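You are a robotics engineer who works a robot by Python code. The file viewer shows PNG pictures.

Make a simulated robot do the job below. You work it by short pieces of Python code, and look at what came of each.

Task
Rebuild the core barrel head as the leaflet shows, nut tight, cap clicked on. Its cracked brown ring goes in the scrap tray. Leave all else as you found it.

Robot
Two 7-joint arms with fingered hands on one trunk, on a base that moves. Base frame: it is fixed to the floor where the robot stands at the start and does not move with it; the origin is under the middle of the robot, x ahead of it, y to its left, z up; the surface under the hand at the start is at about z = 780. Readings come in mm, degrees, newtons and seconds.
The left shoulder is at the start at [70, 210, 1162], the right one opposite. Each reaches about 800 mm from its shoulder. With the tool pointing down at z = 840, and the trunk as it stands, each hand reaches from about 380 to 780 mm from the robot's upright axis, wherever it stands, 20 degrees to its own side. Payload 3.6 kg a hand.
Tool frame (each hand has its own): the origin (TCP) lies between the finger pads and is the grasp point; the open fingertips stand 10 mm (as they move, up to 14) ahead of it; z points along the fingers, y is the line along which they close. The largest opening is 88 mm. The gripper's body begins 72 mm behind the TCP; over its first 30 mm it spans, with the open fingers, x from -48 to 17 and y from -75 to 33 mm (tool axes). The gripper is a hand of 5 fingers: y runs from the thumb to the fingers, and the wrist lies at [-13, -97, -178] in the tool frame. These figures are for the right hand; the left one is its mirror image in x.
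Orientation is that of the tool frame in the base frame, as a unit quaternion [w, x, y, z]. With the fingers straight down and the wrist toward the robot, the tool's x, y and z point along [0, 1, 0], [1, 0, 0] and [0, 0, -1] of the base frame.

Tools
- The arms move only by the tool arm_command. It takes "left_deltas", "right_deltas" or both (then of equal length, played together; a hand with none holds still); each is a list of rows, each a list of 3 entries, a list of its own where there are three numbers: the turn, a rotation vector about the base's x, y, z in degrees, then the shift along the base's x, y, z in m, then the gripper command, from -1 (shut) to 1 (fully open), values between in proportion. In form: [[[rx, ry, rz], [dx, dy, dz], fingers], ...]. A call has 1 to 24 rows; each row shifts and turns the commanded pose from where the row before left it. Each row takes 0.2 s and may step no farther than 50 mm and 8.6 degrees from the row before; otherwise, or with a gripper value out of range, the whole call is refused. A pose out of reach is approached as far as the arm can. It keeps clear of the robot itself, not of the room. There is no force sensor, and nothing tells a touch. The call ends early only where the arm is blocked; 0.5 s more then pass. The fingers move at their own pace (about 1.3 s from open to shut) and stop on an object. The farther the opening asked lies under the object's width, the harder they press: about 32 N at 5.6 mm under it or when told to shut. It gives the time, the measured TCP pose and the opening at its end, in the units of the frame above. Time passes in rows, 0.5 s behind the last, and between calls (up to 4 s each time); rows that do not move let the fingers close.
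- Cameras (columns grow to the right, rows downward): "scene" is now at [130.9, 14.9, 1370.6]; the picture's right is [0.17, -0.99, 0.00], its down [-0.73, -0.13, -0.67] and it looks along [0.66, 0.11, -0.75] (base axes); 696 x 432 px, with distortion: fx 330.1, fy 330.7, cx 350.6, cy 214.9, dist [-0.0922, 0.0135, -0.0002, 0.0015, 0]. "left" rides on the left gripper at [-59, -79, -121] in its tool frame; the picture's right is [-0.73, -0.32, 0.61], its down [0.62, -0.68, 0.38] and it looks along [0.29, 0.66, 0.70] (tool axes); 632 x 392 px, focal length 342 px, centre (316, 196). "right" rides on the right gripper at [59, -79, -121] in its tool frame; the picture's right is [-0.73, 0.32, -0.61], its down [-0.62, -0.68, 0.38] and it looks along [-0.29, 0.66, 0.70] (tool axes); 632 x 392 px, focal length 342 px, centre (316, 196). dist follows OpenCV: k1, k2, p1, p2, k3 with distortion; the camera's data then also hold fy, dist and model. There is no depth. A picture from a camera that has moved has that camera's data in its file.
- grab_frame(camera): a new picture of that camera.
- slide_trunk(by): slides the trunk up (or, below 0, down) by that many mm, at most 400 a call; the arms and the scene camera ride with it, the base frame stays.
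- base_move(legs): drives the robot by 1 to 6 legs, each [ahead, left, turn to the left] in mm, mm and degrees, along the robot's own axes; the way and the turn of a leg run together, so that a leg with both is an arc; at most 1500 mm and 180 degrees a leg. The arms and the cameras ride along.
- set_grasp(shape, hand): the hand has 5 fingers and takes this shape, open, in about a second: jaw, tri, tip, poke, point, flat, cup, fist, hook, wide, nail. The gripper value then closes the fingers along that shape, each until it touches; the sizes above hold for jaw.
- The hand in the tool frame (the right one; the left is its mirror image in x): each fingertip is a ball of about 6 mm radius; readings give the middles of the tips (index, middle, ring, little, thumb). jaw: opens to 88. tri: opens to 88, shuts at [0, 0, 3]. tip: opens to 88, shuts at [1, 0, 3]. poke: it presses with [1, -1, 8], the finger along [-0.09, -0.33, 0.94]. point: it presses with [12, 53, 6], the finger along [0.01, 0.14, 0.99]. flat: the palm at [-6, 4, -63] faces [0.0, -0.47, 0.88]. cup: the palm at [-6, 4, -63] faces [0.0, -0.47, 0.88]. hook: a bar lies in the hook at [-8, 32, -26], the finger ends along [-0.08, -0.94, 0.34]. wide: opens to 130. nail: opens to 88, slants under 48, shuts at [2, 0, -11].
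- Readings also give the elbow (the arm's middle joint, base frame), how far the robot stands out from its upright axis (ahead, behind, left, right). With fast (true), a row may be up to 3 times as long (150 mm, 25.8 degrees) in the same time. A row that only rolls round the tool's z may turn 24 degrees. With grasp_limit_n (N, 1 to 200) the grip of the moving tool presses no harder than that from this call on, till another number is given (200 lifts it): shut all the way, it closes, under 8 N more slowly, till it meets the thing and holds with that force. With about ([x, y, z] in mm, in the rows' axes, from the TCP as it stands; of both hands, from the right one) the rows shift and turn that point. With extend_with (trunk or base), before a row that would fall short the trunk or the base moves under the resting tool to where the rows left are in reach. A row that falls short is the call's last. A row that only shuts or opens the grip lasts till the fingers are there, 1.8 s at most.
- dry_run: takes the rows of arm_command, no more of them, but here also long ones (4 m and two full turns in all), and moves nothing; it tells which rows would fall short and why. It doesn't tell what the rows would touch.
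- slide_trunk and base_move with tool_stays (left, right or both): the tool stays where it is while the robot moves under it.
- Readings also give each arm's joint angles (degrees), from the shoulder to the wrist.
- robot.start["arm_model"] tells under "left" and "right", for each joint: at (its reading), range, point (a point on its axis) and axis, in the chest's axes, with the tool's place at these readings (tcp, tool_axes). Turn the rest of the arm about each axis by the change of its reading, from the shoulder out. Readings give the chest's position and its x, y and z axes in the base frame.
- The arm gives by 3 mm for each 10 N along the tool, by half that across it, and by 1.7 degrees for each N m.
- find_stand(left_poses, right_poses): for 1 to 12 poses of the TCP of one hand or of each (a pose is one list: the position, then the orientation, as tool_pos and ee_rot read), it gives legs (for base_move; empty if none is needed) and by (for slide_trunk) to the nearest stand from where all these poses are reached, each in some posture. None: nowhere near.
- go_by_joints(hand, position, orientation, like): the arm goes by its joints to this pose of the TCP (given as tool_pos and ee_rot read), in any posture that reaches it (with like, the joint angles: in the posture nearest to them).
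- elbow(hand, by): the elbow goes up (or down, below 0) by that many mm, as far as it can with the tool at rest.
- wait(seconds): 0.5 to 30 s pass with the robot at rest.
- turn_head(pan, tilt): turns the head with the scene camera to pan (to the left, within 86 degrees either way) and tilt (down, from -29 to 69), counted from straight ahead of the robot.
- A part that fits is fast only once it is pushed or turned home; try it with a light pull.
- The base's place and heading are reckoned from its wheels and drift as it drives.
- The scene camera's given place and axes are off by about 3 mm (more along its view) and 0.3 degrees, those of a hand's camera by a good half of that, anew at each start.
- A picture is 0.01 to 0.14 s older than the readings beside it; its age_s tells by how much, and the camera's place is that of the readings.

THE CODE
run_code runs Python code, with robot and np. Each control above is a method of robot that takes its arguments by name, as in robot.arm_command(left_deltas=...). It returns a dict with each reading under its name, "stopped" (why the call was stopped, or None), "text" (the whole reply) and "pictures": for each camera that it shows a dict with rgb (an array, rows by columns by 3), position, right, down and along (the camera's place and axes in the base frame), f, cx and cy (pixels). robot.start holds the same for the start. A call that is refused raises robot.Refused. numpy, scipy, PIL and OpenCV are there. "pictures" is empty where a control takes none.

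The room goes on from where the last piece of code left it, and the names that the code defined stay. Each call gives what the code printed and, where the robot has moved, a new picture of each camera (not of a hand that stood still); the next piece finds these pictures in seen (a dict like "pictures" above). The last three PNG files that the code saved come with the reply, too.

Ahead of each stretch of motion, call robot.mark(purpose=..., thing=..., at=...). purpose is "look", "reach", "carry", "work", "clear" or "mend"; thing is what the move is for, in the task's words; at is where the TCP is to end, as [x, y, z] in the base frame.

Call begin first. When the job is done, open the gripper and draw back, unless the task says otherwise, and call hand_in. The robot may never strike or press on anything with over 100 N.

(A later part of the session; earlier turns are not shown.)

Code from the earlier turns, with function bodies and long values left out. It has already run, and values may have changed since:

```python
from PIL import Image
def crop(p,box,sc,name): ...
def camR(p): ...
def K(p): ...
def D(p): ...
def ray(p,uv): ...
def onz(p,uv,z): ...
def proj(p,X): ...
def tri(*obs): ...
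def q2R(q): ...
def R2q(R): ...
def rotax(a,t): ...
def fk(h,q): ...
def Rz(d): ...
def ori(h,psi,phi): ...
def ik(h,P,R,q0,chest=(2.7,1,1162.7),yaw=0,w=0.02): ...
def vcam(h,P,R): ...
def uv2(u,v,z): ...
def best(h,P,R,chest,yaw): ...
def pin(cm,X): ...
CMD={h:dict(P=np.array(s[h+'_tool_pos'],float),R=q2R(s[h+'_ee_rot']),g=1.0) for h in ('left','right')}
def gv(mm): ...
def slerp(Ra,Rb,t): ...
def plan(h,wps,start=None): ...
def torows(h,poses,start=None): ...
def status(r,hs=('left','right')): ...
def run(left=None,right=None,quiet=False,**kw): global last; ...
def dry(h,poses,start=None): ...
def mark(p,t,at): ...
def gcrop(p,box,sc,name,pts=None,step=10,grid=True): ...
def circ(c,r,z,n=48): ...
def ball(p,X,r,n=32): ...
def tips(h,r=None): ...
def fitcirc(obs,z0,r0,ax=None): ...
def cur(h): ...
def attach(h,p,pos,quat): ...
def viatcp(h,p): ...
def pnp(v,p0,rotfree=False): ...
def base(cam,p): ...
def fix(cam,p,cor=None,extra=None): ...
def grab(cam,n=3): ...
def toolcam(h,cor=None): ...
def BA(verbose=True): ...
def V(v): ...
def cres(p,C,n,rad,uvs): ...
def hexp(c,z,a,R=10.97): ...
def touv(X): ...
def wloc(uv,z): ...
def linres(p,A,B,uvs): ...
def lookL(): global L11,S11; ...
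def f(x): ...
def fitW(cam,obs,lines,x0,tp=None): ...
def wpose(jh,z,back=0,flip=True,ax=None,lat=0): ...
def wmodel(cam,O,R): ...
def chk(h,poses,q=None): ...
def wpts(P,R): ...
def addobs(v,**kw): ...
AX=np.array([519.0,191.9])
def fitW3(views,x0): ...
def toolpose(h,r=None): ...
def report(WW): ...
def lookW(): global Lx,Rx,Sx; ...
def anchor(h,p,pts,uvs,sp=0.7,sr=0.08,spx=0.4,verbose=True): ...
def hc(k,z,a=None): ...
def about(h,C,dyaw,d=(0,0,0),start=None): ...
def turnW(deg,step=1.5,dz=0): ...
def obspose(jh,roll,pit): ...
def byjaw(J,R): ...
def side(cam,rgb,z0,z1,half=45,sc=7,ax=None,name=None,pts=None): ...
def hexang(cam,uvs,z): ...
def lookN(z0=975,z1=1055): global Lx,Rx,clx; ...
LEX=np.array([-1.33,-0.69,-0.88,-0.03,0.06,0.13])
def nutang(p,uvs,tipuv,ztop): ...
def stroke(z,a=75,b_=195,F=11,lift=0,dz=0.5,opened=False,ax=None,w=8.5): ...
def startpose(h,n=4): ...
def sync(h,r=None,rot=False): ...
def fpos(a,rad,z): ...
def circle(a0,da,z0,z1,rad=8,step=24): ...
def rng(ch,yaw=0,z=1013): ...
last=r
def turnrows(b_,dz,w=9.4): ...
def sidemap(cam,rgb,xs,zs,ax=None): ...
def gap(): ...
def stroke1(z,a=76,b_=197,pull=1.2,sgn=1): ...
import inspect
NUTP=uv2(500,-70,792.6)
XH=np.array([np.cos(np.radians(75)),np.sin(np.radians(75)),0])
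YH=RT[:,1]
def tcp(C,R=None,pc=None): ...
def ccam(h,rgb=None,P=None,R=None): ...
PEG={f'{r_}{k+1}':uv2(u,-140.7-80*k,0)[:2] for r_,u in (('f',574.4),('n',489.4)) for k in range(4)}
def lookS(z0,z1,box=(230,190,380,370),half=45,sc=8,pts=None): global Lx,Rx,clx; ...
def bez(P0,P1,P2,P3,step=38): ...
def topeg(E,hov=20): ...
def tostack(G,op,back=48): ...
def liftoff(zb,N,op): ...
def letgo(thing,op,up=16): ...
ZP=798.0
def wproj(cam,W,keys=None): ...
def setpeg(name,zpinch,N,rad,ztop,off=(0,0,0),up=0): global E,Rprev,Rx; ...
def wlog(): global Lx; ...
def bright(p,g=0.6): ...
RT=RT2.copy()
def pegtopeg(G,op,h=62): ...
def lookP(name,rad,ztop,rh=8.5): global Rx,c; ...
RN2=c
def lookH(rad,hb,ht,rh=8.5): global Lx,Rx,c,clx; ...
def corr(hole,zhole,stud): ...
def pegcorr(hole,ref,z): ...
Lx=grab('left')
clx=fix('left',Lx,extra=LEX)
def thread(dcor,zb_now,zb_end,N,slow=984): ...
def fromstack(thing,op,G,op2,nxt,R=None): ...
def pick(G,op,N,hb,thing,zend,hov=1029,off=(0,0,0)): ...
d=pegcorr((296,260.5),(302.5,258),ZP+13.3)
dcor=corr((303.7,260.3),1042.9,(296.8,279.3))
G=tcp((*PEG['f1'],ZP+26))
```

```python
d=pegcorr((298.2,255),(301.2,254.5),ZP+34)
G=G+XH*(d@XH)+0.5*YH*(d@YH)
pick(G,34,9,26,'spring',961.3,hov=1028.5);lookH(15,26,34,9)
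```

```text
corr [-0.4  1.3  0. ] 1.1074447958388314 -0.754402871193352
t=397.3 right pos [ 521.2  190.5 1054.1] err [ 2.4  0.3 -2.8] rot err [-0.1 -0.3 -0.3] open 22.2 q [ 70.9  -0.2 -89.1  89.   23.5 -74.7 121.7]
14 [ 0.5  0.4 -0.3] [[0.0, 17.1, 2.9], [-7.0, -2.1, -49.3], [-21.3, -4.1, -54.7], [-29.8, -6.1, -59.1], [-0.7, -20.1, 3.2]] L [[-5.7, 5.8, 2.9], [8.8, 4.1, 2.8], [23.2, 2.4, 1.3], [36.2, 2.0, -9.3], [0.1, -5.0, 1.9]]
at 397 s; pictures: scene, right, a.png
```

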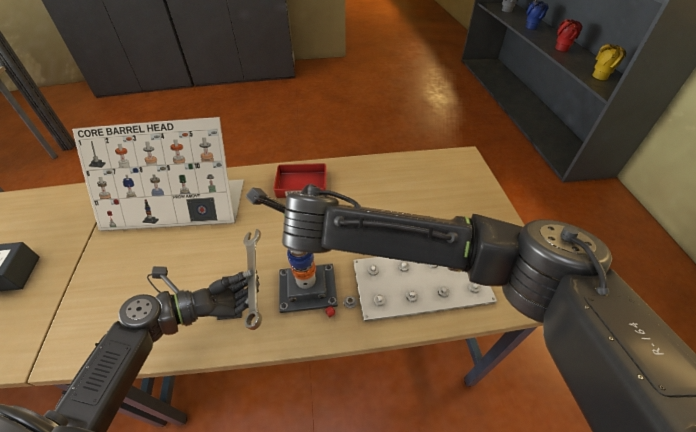

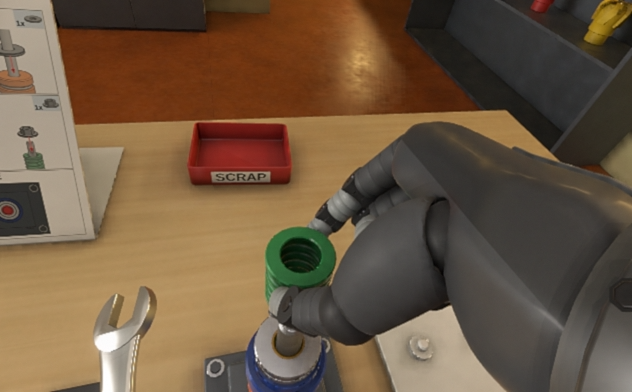

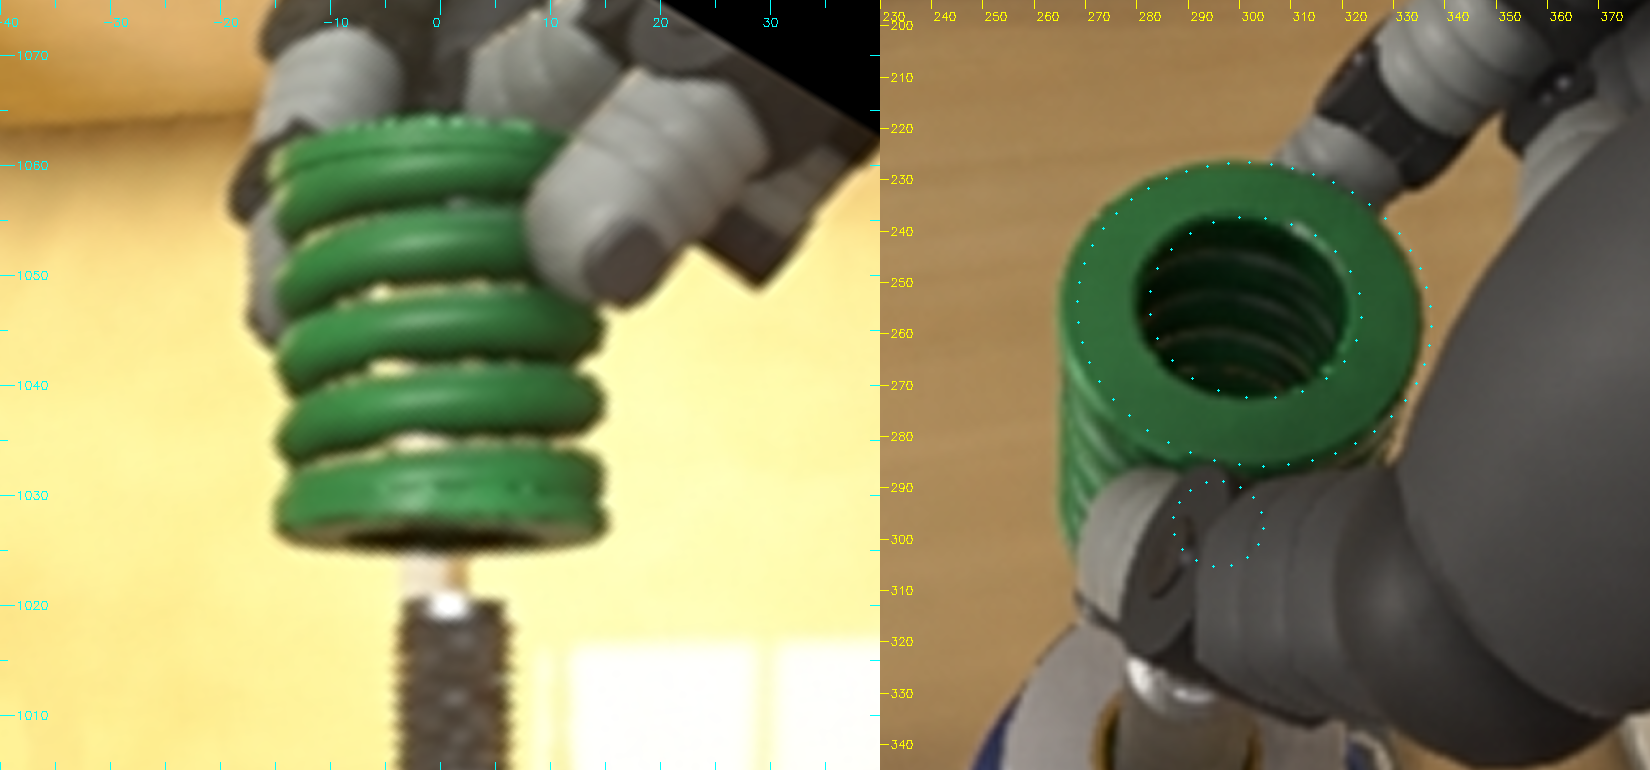

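```python
P0=CMD['right']['P']+[-0.9,-1.0,0];f=lambda zb:P0+[0,0,zb-1028.2]
r=run(right=plan('right',[dict(P=f(1026)),dict(P=f(1000),v=10),dict(P=f(985),v=5),dict(P=f(969),v=9),dict(P=f(961.0),v=4.5)]),grasp_limit_n=9);print(sync('right'),r['right_fingertips'])
lookS(945,1030,box=(220,190,380,390),sc=9)
```

```text
t=399.8 right pos [518.3 188.7 988.8] err [-0.1 -0.9 -0.6] rot err [-0.  -0.3 -0.2] open 21.5 q [ 64.6  -0.7 -93.3  83.6  16.7 -68.5 124.5]
[-0.2  0.2 -0.1] [[-0.5, 17.8, 3.4], [-7.0, -2.1, -49.3], [-21.3, -4.1, -54.7], [-29.8, -6.1, -59.1], [-0.7, -20.1, 3.2]]
at 400 s; pictures: scene, right, a.png
```

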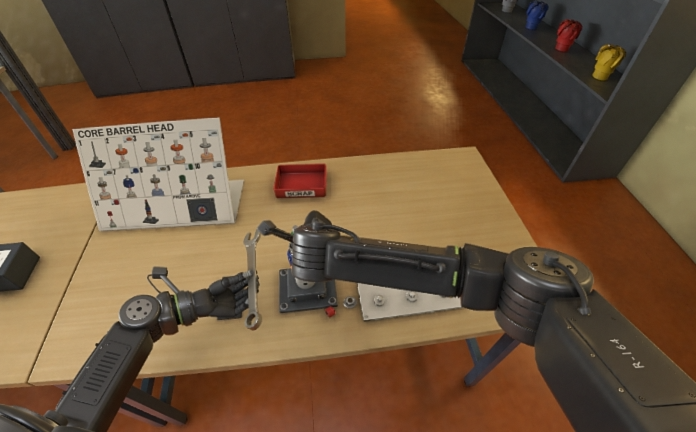

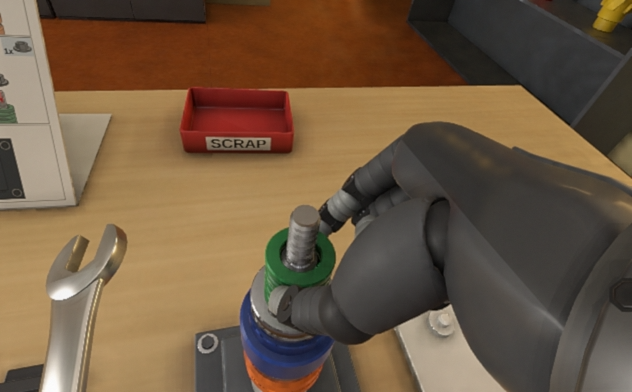

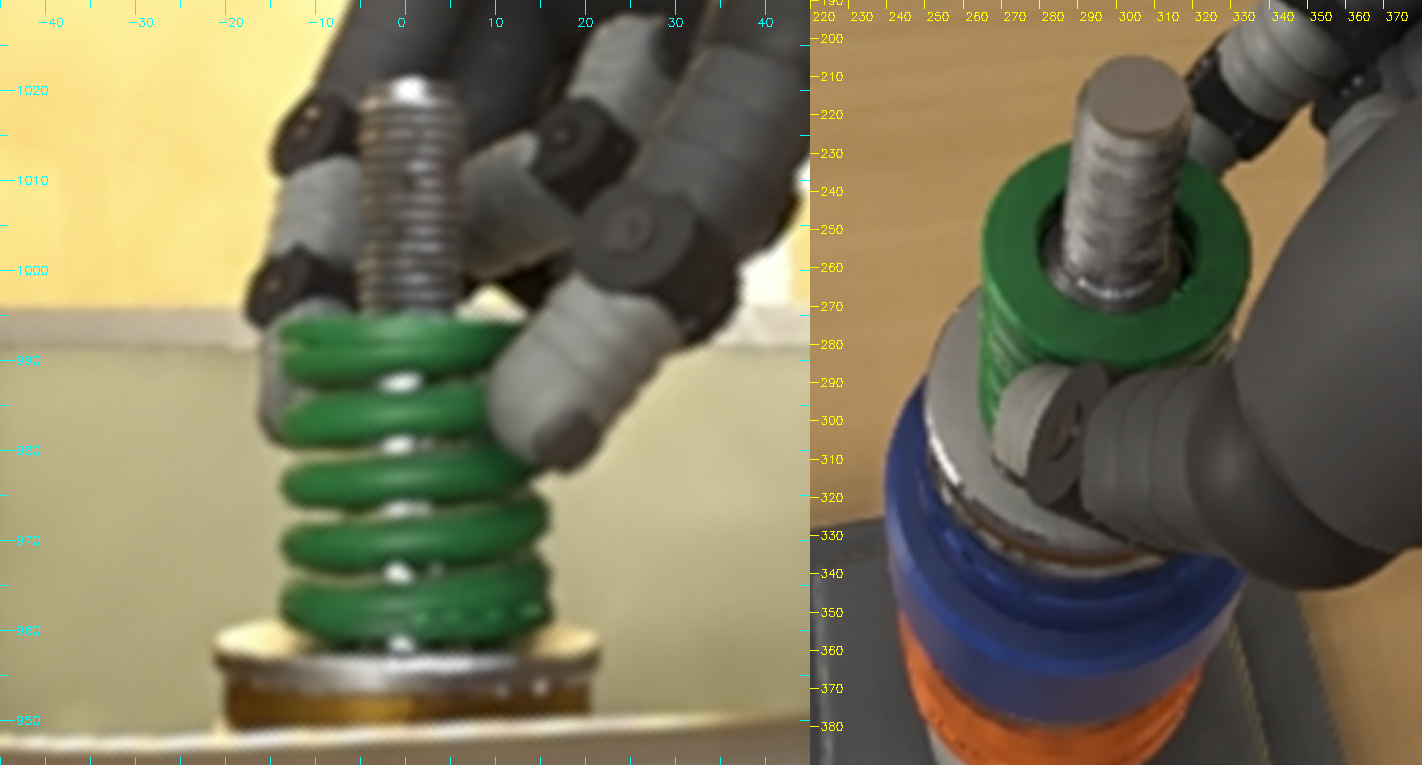

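```python
gcrop(RN2,(100,245,195,330),11,'a.png',step=5)
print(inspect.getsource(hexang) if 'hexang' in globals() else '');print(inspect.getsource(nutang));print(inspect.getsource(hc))
```

```text
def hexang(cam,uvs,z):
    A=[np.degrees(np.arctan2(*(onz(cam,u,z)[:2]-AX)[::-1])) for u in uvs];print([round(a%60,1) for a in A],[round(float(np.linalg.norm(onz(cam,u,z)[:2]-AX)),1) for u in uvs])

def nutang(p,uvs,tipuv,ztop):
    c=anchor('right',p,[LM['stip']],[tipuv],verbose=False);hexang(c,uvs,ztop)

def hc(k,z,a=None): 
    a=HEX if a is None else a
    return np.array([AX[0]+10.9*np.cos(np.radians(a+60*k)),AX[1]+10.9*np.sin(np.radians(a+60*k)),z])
at 400 s; pictures: a.png
```

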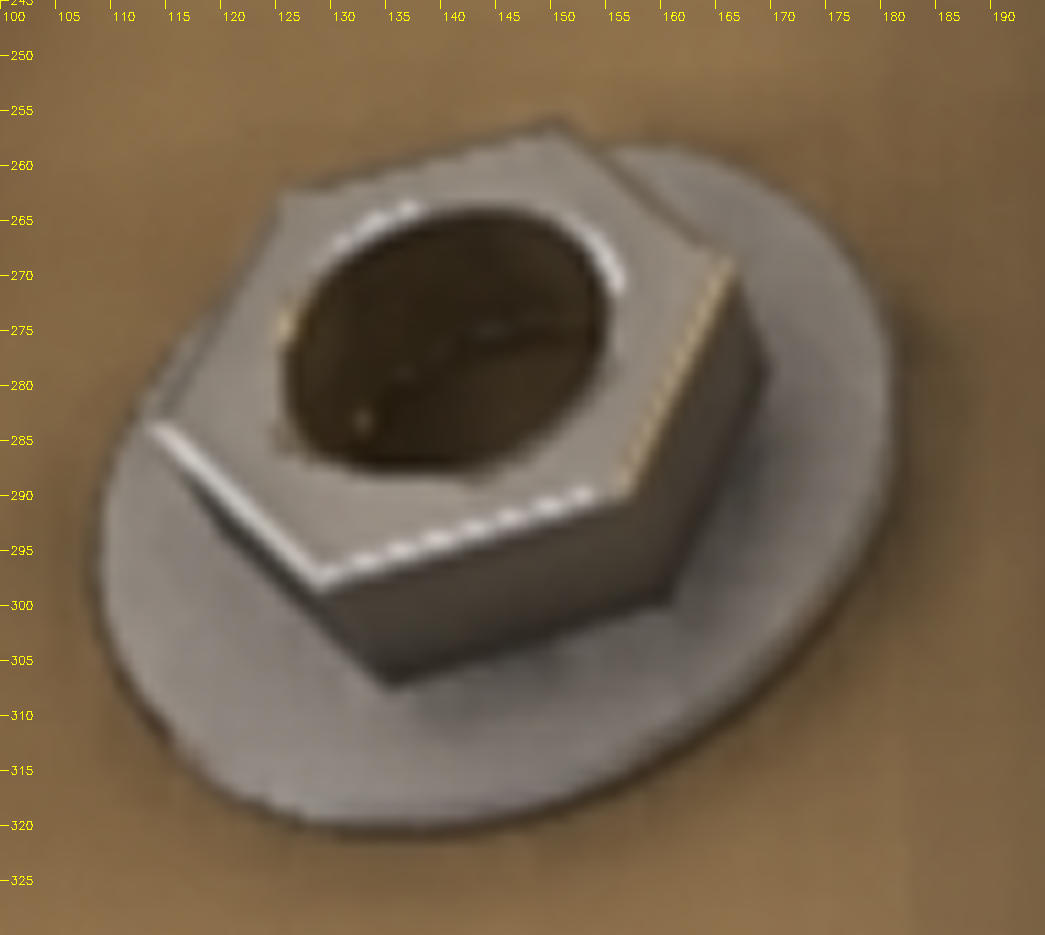

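```python
cn=[(150.5,255.7),(125.3,262.6),(113,283.8),(129,298.2),(157.3,290.2),(166.6,268.3)]
for z in (791,792.5,794):
    X=np.array([onz(RN2,u,z) for u in cn]);C=X.mean(0);print(z,C,np.linalg.norm(X-C,axis=1).mean(),np.degrees(np.arctan2(X[:,1]-C[1],X[:,0]-C[0]))%60)
print(NUTP)
```

```text
791 [500.7  81.4 791. ] 11.082945476481484 [59.1 58.5 58.1 57.7 59.1 58.8]
792.5 [499.9  80.7 792.5] 10.9699825152488 [59.1 58.5 58.1 57.7 59.1 58.8]
794 [499.1  80.1 794. ] 10.857019554016105 [59.1 58.5 58.1 57.7 59.1 58.8]
[498.3  81.  792.6]
at 400 s; pictures: none, as the robot has not moved
```

```python
RN=ori('right',118.5,0);GN=np.array([499.0,80.4,791.2])-RN@np.array([0.4,0,0])
P0=CMD['right']['P'].copy();A=P0-42*XH+[0,0,8]
mark('clear','spring',A);run(right=plan('right',[dict(g=gv(44)),dict(P=P0-14*XH+[0,0,3]),dict(P=A)]),quiet=True)
mark('reach','nut',GN);H=GN+[0,0,30]
B=bez(A,A-60*XH,H+[0,0,110],H)
pr=plan('right',[dict(P=p,v=50,w=8.5,g=gv(32),R=slerp(RT,RN,(i+1)/len(B))) for i,p in enumerate(B)]+[dict(P=GN+[0,0,12],v=18)])
print(np.array([np.r_[p[0],p[0]+p[1]@toolcam('right')['position']] for p in pr]))
r=run(right=pr);print(len(pr),sync('right'),r['right_fingertips'],'L',r['left_fingertips'])
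Rx=grab('right');c=ccam('right',Rx['rgb']);gcrop(Rx,(230,220,350,340),8,'a.png',[proj(c,circ((499,80.4),6,793,24)),proj(c,circ((499,80.4),15.5,783.5))],step=5);print(gap())
```

```text
[[ 502.3  128.4  993.8  417.3  136.3 1123.9]
 [ 498.3  105.3  975.8  411.5  115.1 1104.5]
 [ 497.4   90.9  944.   408.7  102.3 1071.2]
 [ 498.    84.1  908.   407.2   96.7 1033.6]
 [ 498.7   81.2  873.1  405.6   94.7  997. ]
 [ 499.1   80.2  843.   403.8   94.2  965.1]
 [ 499.2   80.   821.2  401.6   94.2  941.5]
 [ 499.2   80.   803.2  401.6   94.2  923.5]]
t=404.4 right pos [500.7  78.8 803.8] err [ 1.5 -1.2  0.6] rot err [-0.  -0.  -0.1] open 31.6 q [  63.1    3.9 -115.9   68.5   25.9  -39.    80.1]
8 [ 0.5 -1.   0.1] [[0.8, 22.5, 3.6], [-6.9, -3.0, -39.5], [-20.4, -5.9, -45.9], [-29.2, -7.1, -51.9], [-0.1, -24.1, 2.9]] L [[-5.7, 5.8, 2.9], [8.8, 4.1, 2.8], [23.2, 2.4, 1.3], [36.2, 2.0, -9.3], [0.1, -5.0, 1.9]]
(np.float64(993.3), np.float64(0.0))
at 404 s; pictures: scene, right, a.png
```

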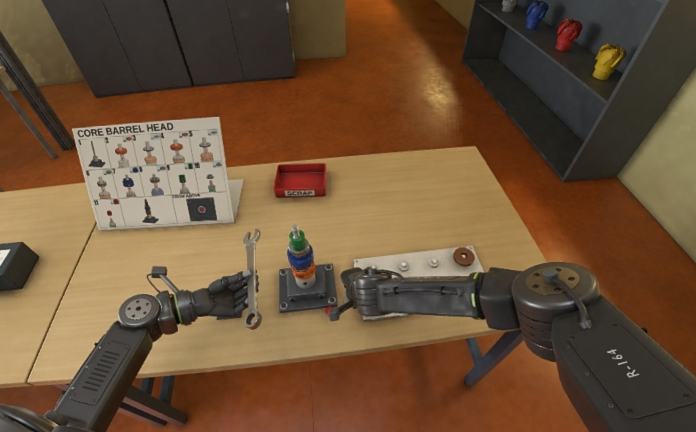

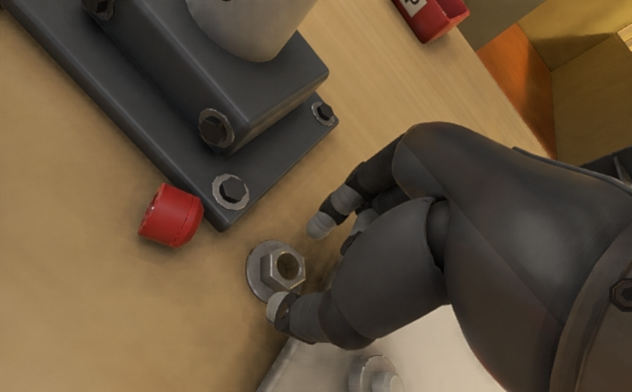

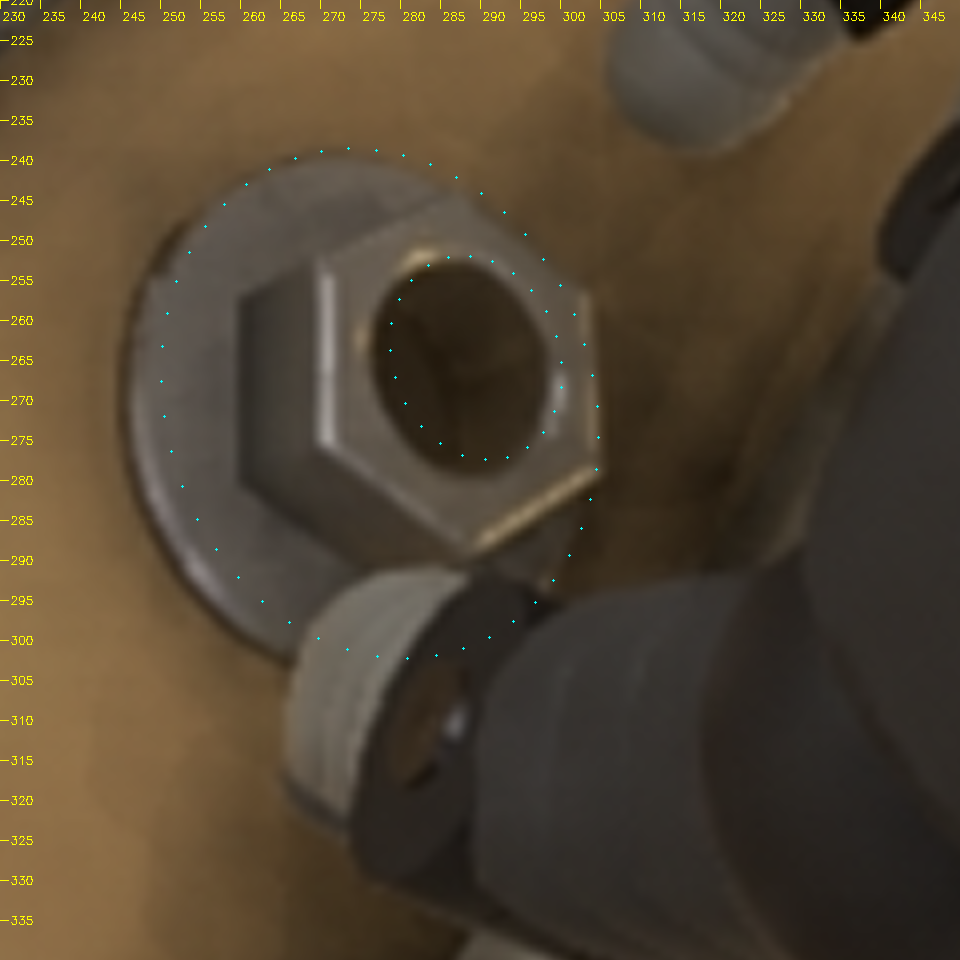

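```python
RN3=c
X=onz(c,(287.5,265.8),793);print(X)
GN=np.array([X[0],X[1],791.0])-RN@np.array([0.4,0,0]);HN=np.array([*AX,1038.5]);R197=ori('right',196,0)
mark('carry','nut',(*AX,1013))
P1=GN+[0,0,20];dd=HN-P1;dd[2]=0;B=bez(P1,P1+[0,0,190],HN-0.9*dd+[0,0,28],HN,step=30);n=len(B)
wps=[dict(P=GN,v=7,g=gv(26)),dict(g=-1),dict(P=GN+[0,0,6],v=6),dict(P=P1,v=14)]+[dict(P=p,v=50,w=8.55,R=slerp(RN,R197,(i+1)/n)) for i,p in enumerate(B)]
pr=plan('right',wps);print(len(pr),np.array([p[0] for p in pr]));rr=dry('right',pr)
```

```text
[497.6  80.4 793. ]
17 [[ 498.7   79.6  797.1]
 [ 497.7   80.1  791. ]
 [ 497.7   80.1  791. ]
 [ 497.7   80.1  797. ]
 [ 497.7   80.1  811. ]
 [ 497.8   80.1  827.9]
 [ 497.8   80.3  849.7]
 [ 497.9   80.7  875.4]
 [ 498.1   81.7  904. ]
 [ 498.4   83.7  934.4]
 [ 499.2   87.5  965.6]
 [ 500.5   94.5  996.2]
 [ 503.   107.7 1023.5]
 [ 507.2  129.7 1040.6]
 [ 511.9  154.4 1044.7]
 [ 515.9  175.7 1042.3]
 [ 519.   191.9 1038.5]]
every row is in reach
right fingertips at the last pose, as now bent (base frame): [[513.0, 214.0, 1036.0], [526.0, 191.0, 1078.0], [541.0, 192.0, 1084.0], [550.0, 194.0, 1090.0], [525.0, 170.0, 1035.0]]
at 404 s; pictures: scene
```

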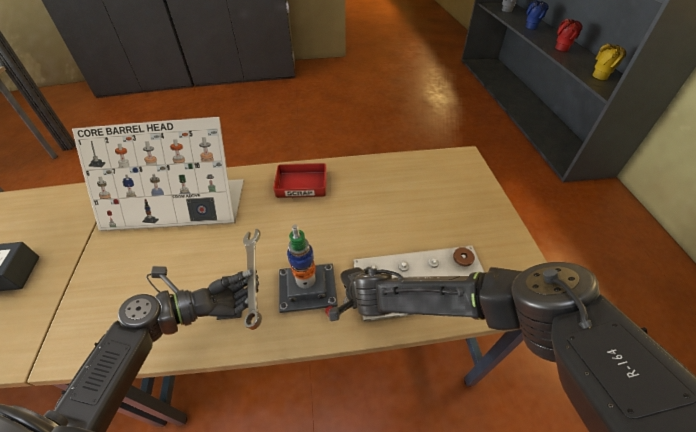

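```python
r=run(right=pr,grasp_limit_n=11);print(sync('right'),r['right_fingertips'],'L',r['left_fingertips'])
def lookNut(z0=1000,z1=1060):
    global Lx,Rx,clx,c
    Lx=grab('left');Rx=grab('right');clx=fix('left',Lx,extra=LEX);c=ccam('right',Rx['rgb'])
    a=side(clx,Lx['rgb'],z0,z1,30,13);b_=gcrop(Rx,(235,215,345,335),a.shape[0]/120,None,[proj(c,circ(AX,4.6,1022.1,16)),proj(c,circ(AX,15,995.3))],step=5)
    n=min(a.shape[0],b_.shape[0]);Image.fromarray(np.hstack([a[:n],b_[:n]])).save('a.png')
lookNut()
```

```text
t=409.1 right pos [ 520.8  191.9 1040.1] err [1.8 0.  1.6] rot err [ 0.3  0.3 -0. ] open 17.8 q [ 80.  -12.8 -89.4  39.7 114.2 -63.8 -62.4]
[0.  0.2 0.1] [[1.1, 13.5, 3.3], [-7.4, -1.7, -48.2], [-21.7, -4.3, -56.0], [-30.9, -4.9, -58.9], [0.2, -12.8, 2.7]] L [[-5.7, 5.8, 2.9], [8.8, 4.1, 2.8], [23.2, 2.4, 1.3], [36.2, 2.0, -9.3], [0.1, -5.0, 1.9]]
at 409 s; pictures: scene, right, a.png
```

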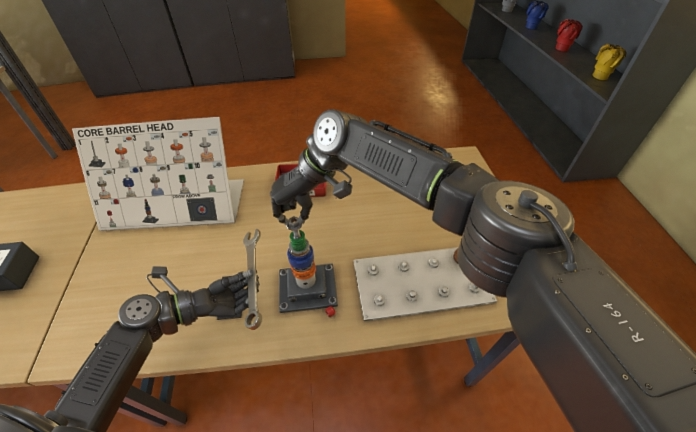

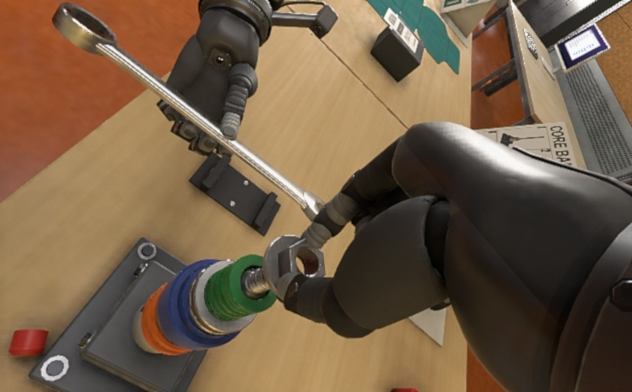

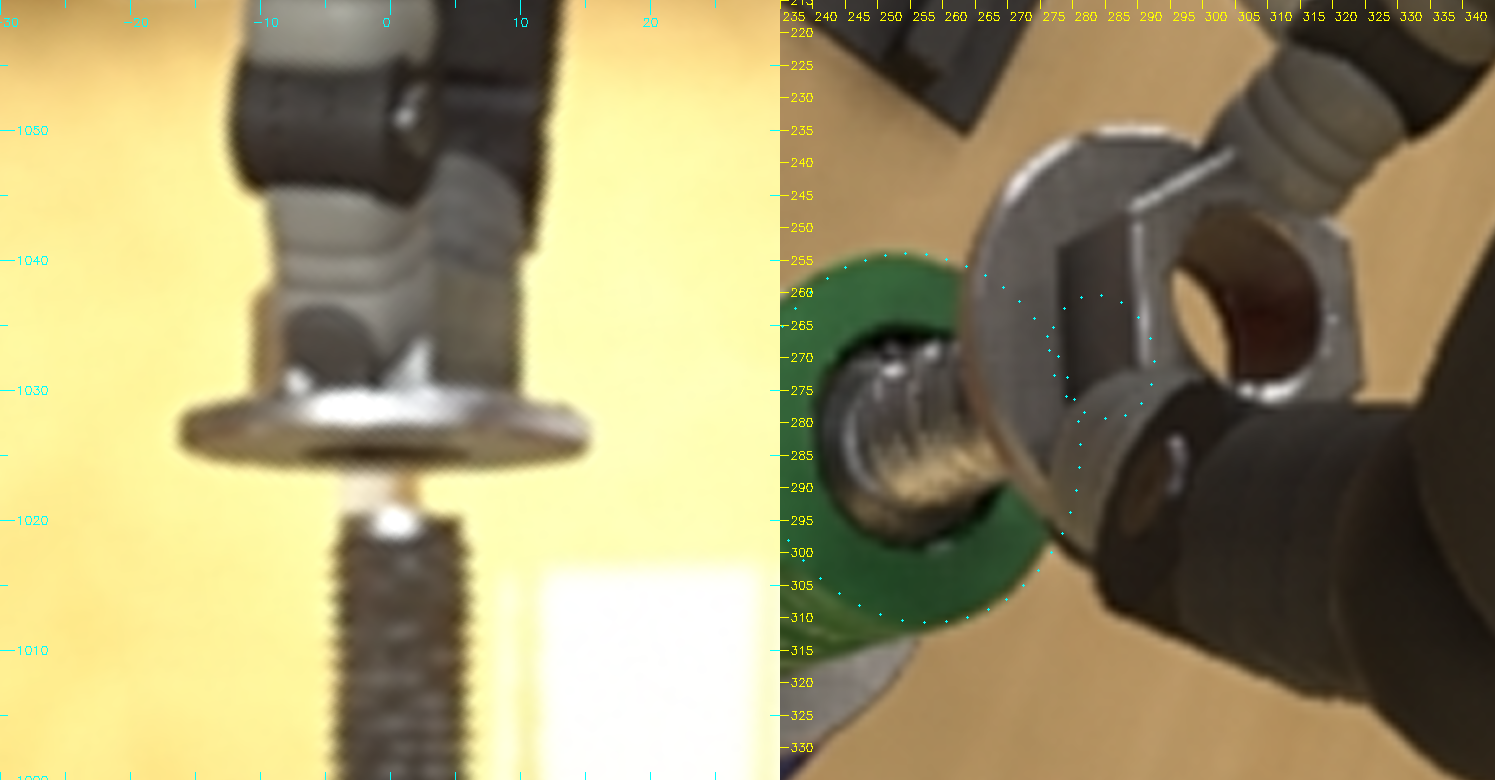

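```python
dl=AX-clx['position'][:2];dl/=np.linalg.norm(dl);rt=np.array([dl[1],-dl[0]])
for z in (1038,1039,1040):
    X=onz(c,(306.8,261.2),z);print(z,X,AX-X[:2],(AX-X[:2])@rt,(AX-X[:2])@dl)
cn=[(289,247.3),(291,273),(324.8,276),(322.3,251),(305,238)]
X=np.array([onz(c,u,1039) for u in cn]);print(X,np.linalg.norm(X[0]-X[2]),(X[0]+X[2])/2,(X[1]+X[3])/2,np.degrees(np.arctan2(*(X[0]-X[2])[1::-1]))%60,np.degrees(np.arctan2(*(X[1]-X[3])[1::-1]))%60)
```

```text
1038 [ 519.9  193.2 1038. ] [-0.9 -1.3] 1.45387191668297 0.6979207198354472
1039 [ 519.6  192.5 1039. ] [-0.6 -0.6] 0.8128926203227522 0.1749176165146081
1040 [ 519.3  191.7 1040. ] [-0.3  0.2] 0.17191332396254866 -0.3480854868062063
[[ 509.4  189.6 1039. ]
 [ 517.7  182.  1039. ]
 [ 530.6  195.2 1039. ]
 [ 522.1  203.3 1039. ]
 [ 511.8  200.  1039. ]] 22.015831853846315 [ 520.   192.4 1039. ] [ 519.9  192.7 1039. ] 14.92192371739543 18.257655047298726
at 409 s; pictures: none, as the robot has not moved
```

```python
AXN=CMD['right']['P'][:2]+[-1.0,-0.8];z0=CMD['right']['P'][2]
r=run(right=plan('right',[dict(P=(*AXN,z0-2.5)),dict(P=(*AXN,z0-10.5),v=2.7)]),grasp_limit_n=11);print(sync('right'),r['right_fingertips'],AXN);lookNut(995,1055)
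```

```text
t=411.1 right pos [ 518.8  192.5 1027.3] err [ 0.8  1.2 -0.8] rot err [ 0.2 -0.1 -0.1] open 17.8 q [ 78.7 -12.8 -89.6  39.7 113.4 -62.8 -62.7]
[ 0.   0.  -0.1] [[1.1, 13.5, 3.3], [-7.4, -1.7, -48.2], [-21.7, -4.3, -56.0], [-30.9, -4.9, -58.9], [0.2, -12.8, 2.7]] [518.  191.3]
at 411 s; pictures: scene, right, a.png
```

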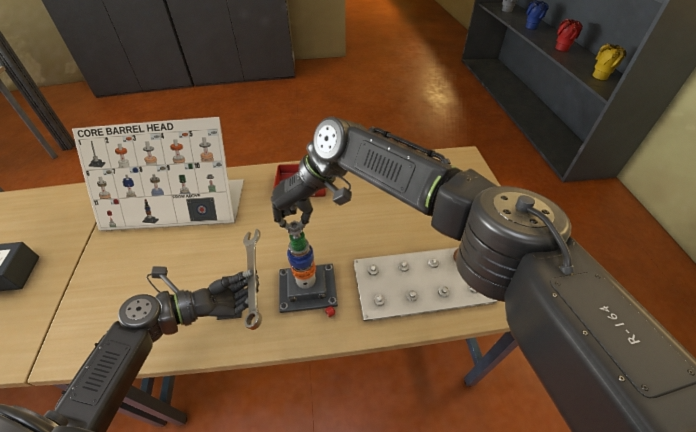

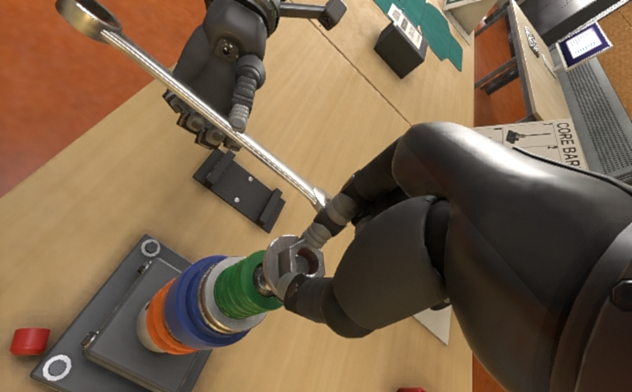

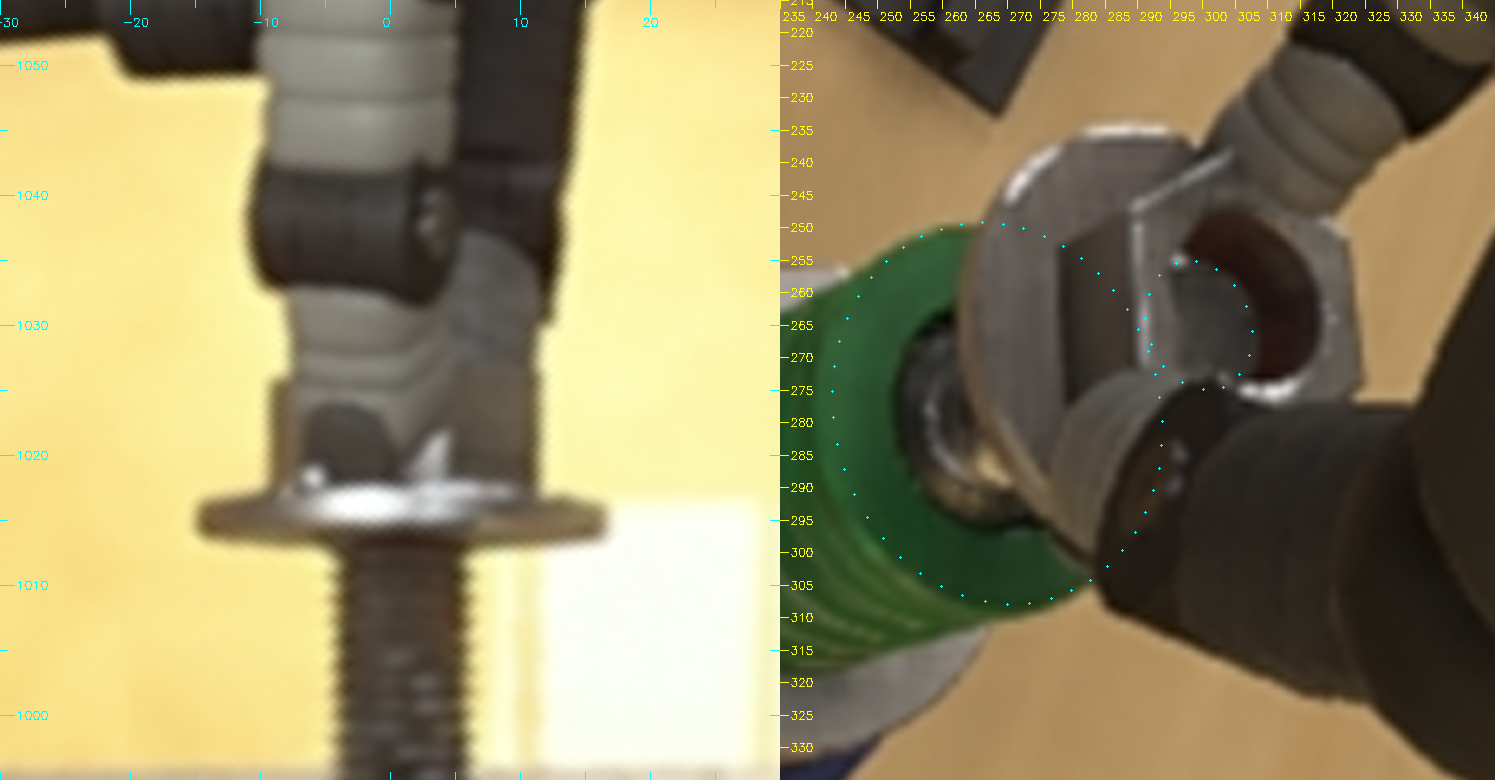

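```python
r=run(right=plan('right',[dict(P=(*AXN,1017),v=5.5),dict(P=(*AXN,1013.4),v=2)]),grasp_limit_n=11,quiet=True);sync('right');print(gap())
mark('work','nut',(*AX,1012.6))
r=run(right=plan('right',[dict(R=ori('right',76,0),P=(*AX,1012.6),w=9.4)]),grasp_limit_n=11);print(sync('right'),r['right_fingertips'],gap());lookNut(985,1045)
```

```text
(np.float64(993.4), np.float64(6.9))
t=415.5 right pos [ 519.   192.1 1014.3] err [0.  0.2 1.7] rot err [ 0.4 -0.5 -0.2] open 16.6 q [  83.6  -21.1 -105.3   59.    53.6  -81.3  102.9]
[-0.3 -0.3  0.8] [[1.1, 13.5, 3.3], [-7.4, -1.7, -48.2], [-21.7, -4.3, -56.0], [-30.9, -4.9, -58.9], [0.9, -12.6, 2.6]] (np.float64(993.3), np.float64(6.2))
at 416 s; pictures: scene, right, a.png
```

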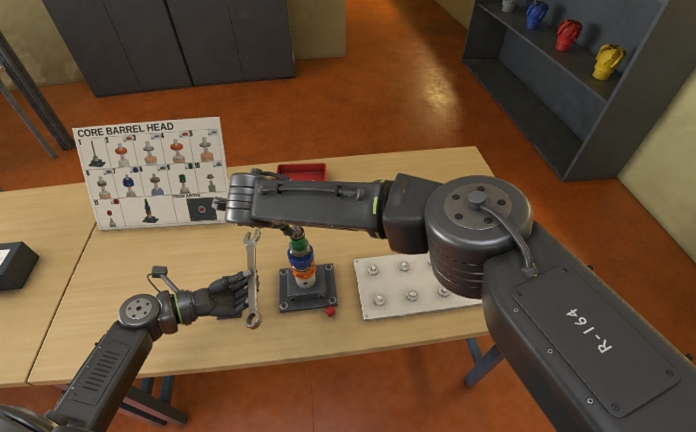

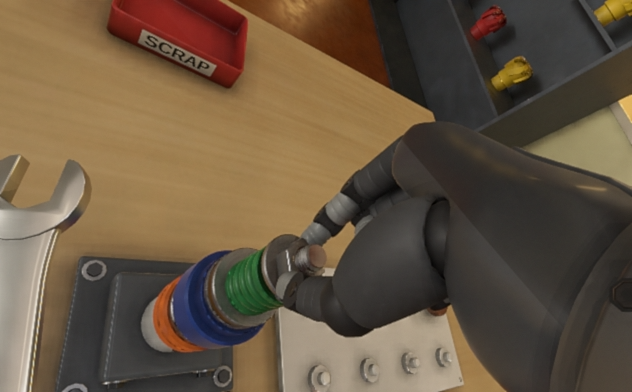

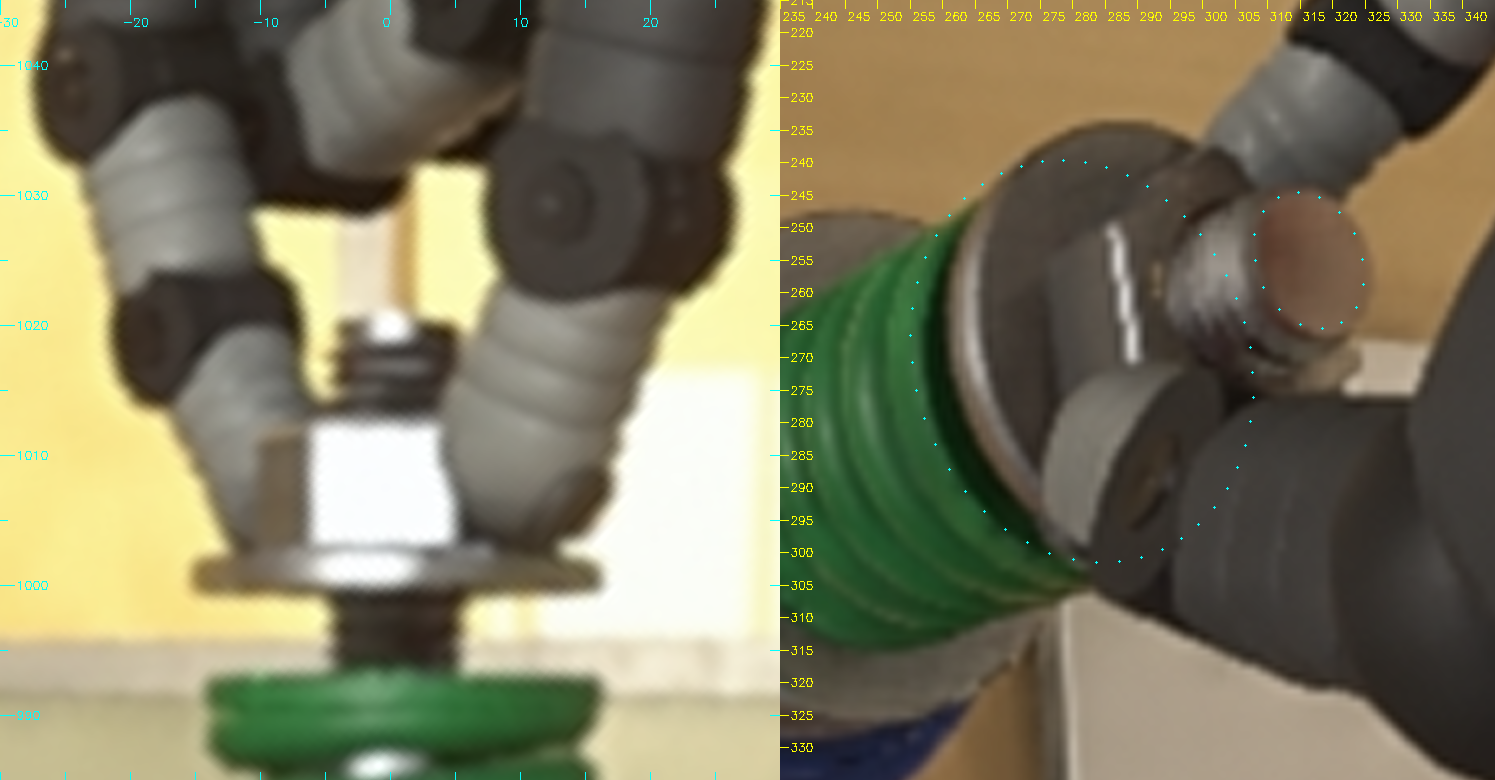

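```python
g_=6.2
for k in range(5):
    mark('work','nut',(*AX,1006.0+g_-0.6))
    g2=stroke1(round(1006.0+g_,1),a=198,b_=78,pull=0,sgn=-1)
    if not (0.25<g_-g2<1.0): print('unexpected',g_,g2);g_=g2;break
    g_=g2
print(last['left_fingertips']);lookNut(985,1045)
```

```text
422.4 24 z 1012.2 gap (np.float64(993.2), np.float64(6.0)) tips [2.3, 12.8, 4.1] [0.1, -14.8, 2.3] drift [0.2 0.2 0.4] err [ 0.8 -1.8  1.3]
unexpected 6.2 6.0
[[-5.7, 5.8, 2.9], [8.8, 4.1, 2.8], [23.2, 2.4, 1.3], [36.2, 2.0, -9.3], [0.1, -5.0, 1.9]]
at 422 s; pictures: scene, a.png
```

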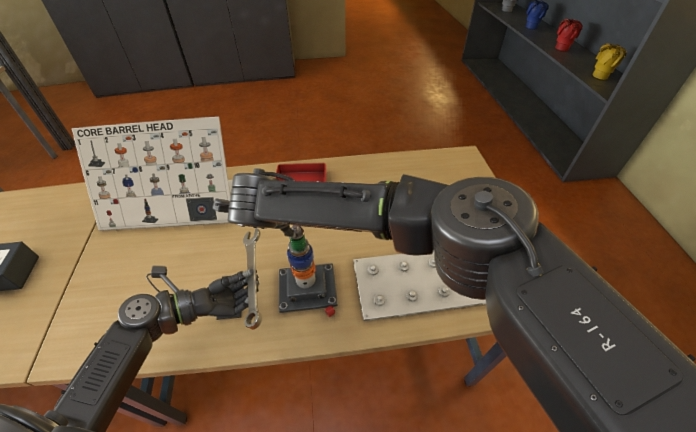

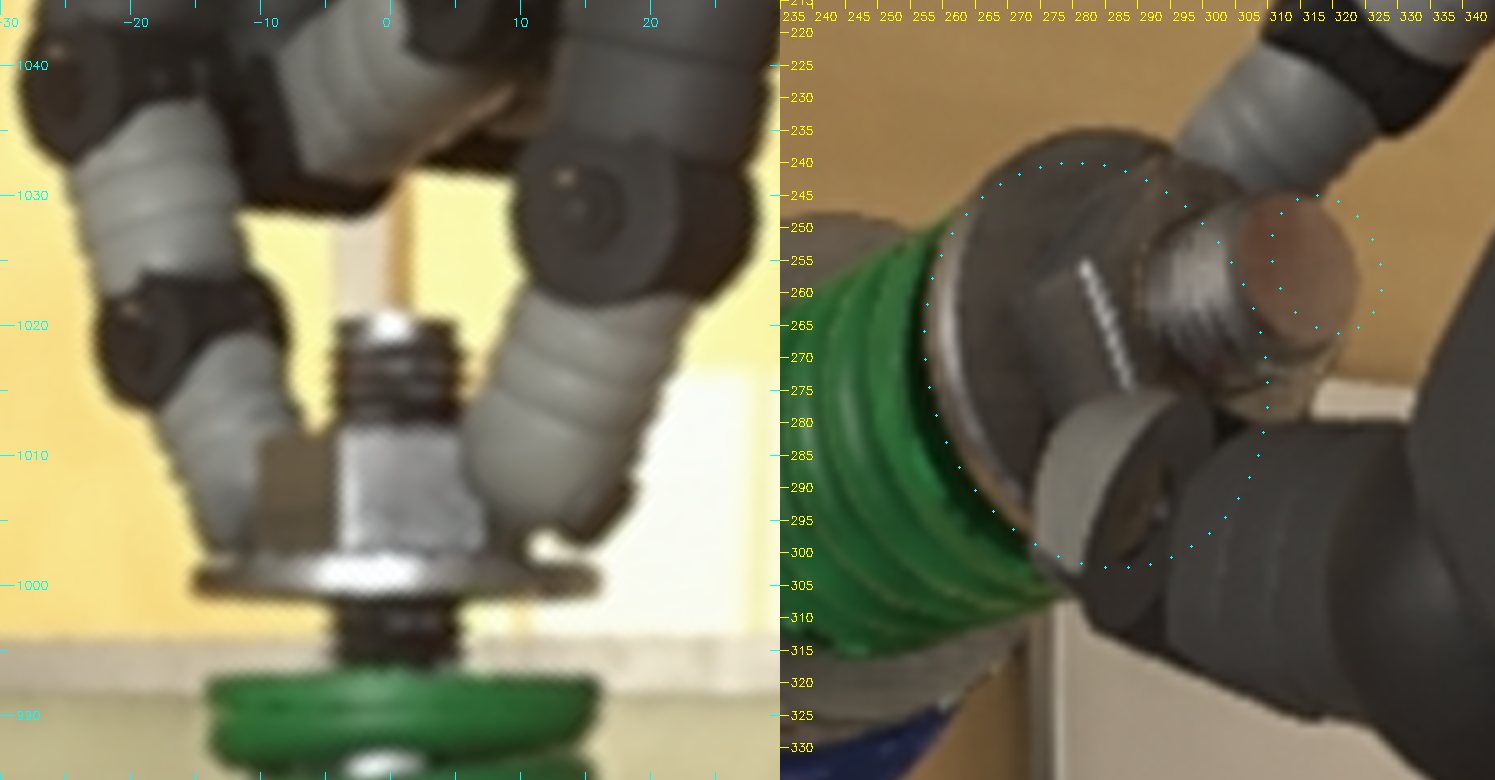

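```python
g_=5.8;hist=[]
for k in range(5):
    mark('work','nut',(*AX,1006.0+g_-0.6))
    g2=stroke1(round(1005.6+g_,1),a=198,b_=78,pull=0,sgn=-1);hist.append(g2)
    if last['stopped'] or (k>=1 and hist[-2]-g2<0.05) or g2>g_+0.3: print('unexpected',g_,g2);g_=g2;break
    g_=0.5*(g2+g_-0.58)
print(last['left_fingertips']);lookNut(985,1045)
```

```text
429.3 24 z 1011.4 gap (np.float64(993.3), np.float64(5.3)) tips [0.8, 14.0, 3.2] [-0.1, -14.3, 2.7] drift [0.  0.2 0.7] err [-0.6 -1.1  1.4]
436.6 24 z 1010.9 gap (np.float64(993.3), np.float64(4.6)) tips [0.8, 13.8, 2.0] [-1.0, -14.3, 2.2] drift [-0.   0.1  0.4] err [ 0.2 -0.2  0.5]
443.2 24 z 1010.2 gap (np.float64(993.1), np.float64(4.3)) tips [-0.4, 13.0, 3.1] [-1.3, -14.4, 1.9] drift [-0.1 -0.2  0.6] err [0.4 0.2 1. ]
449.9 24 z 1009.8 gap (np.float64(993.2), np.float64(3.6)) tips [-0.4, 13.0, 3.1] [0.3, -13.7, 1.6] drift [ 0.  -0.1  0.4] err [ 0.3 -1.3  0.9]
456.7 24 z 1009.2 gap (np.float64(993.1), np.float64(3.1)) tips [-0.4, 13.0, 3.1] [-2.5, -12.8, 2.3] drift [ 0.2 -0.2  0.5] err [ 1.2 -2.3  1.1]
[[-5.7, 5.8, 2.9], [8.8, 4.1, 2.8], [23.2, 2.4, 1.3], [36.2, 2.0, -9.3], [0.1, -5.0, 1.9]]
at 457 s; pictures: scene, right, a.png
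```

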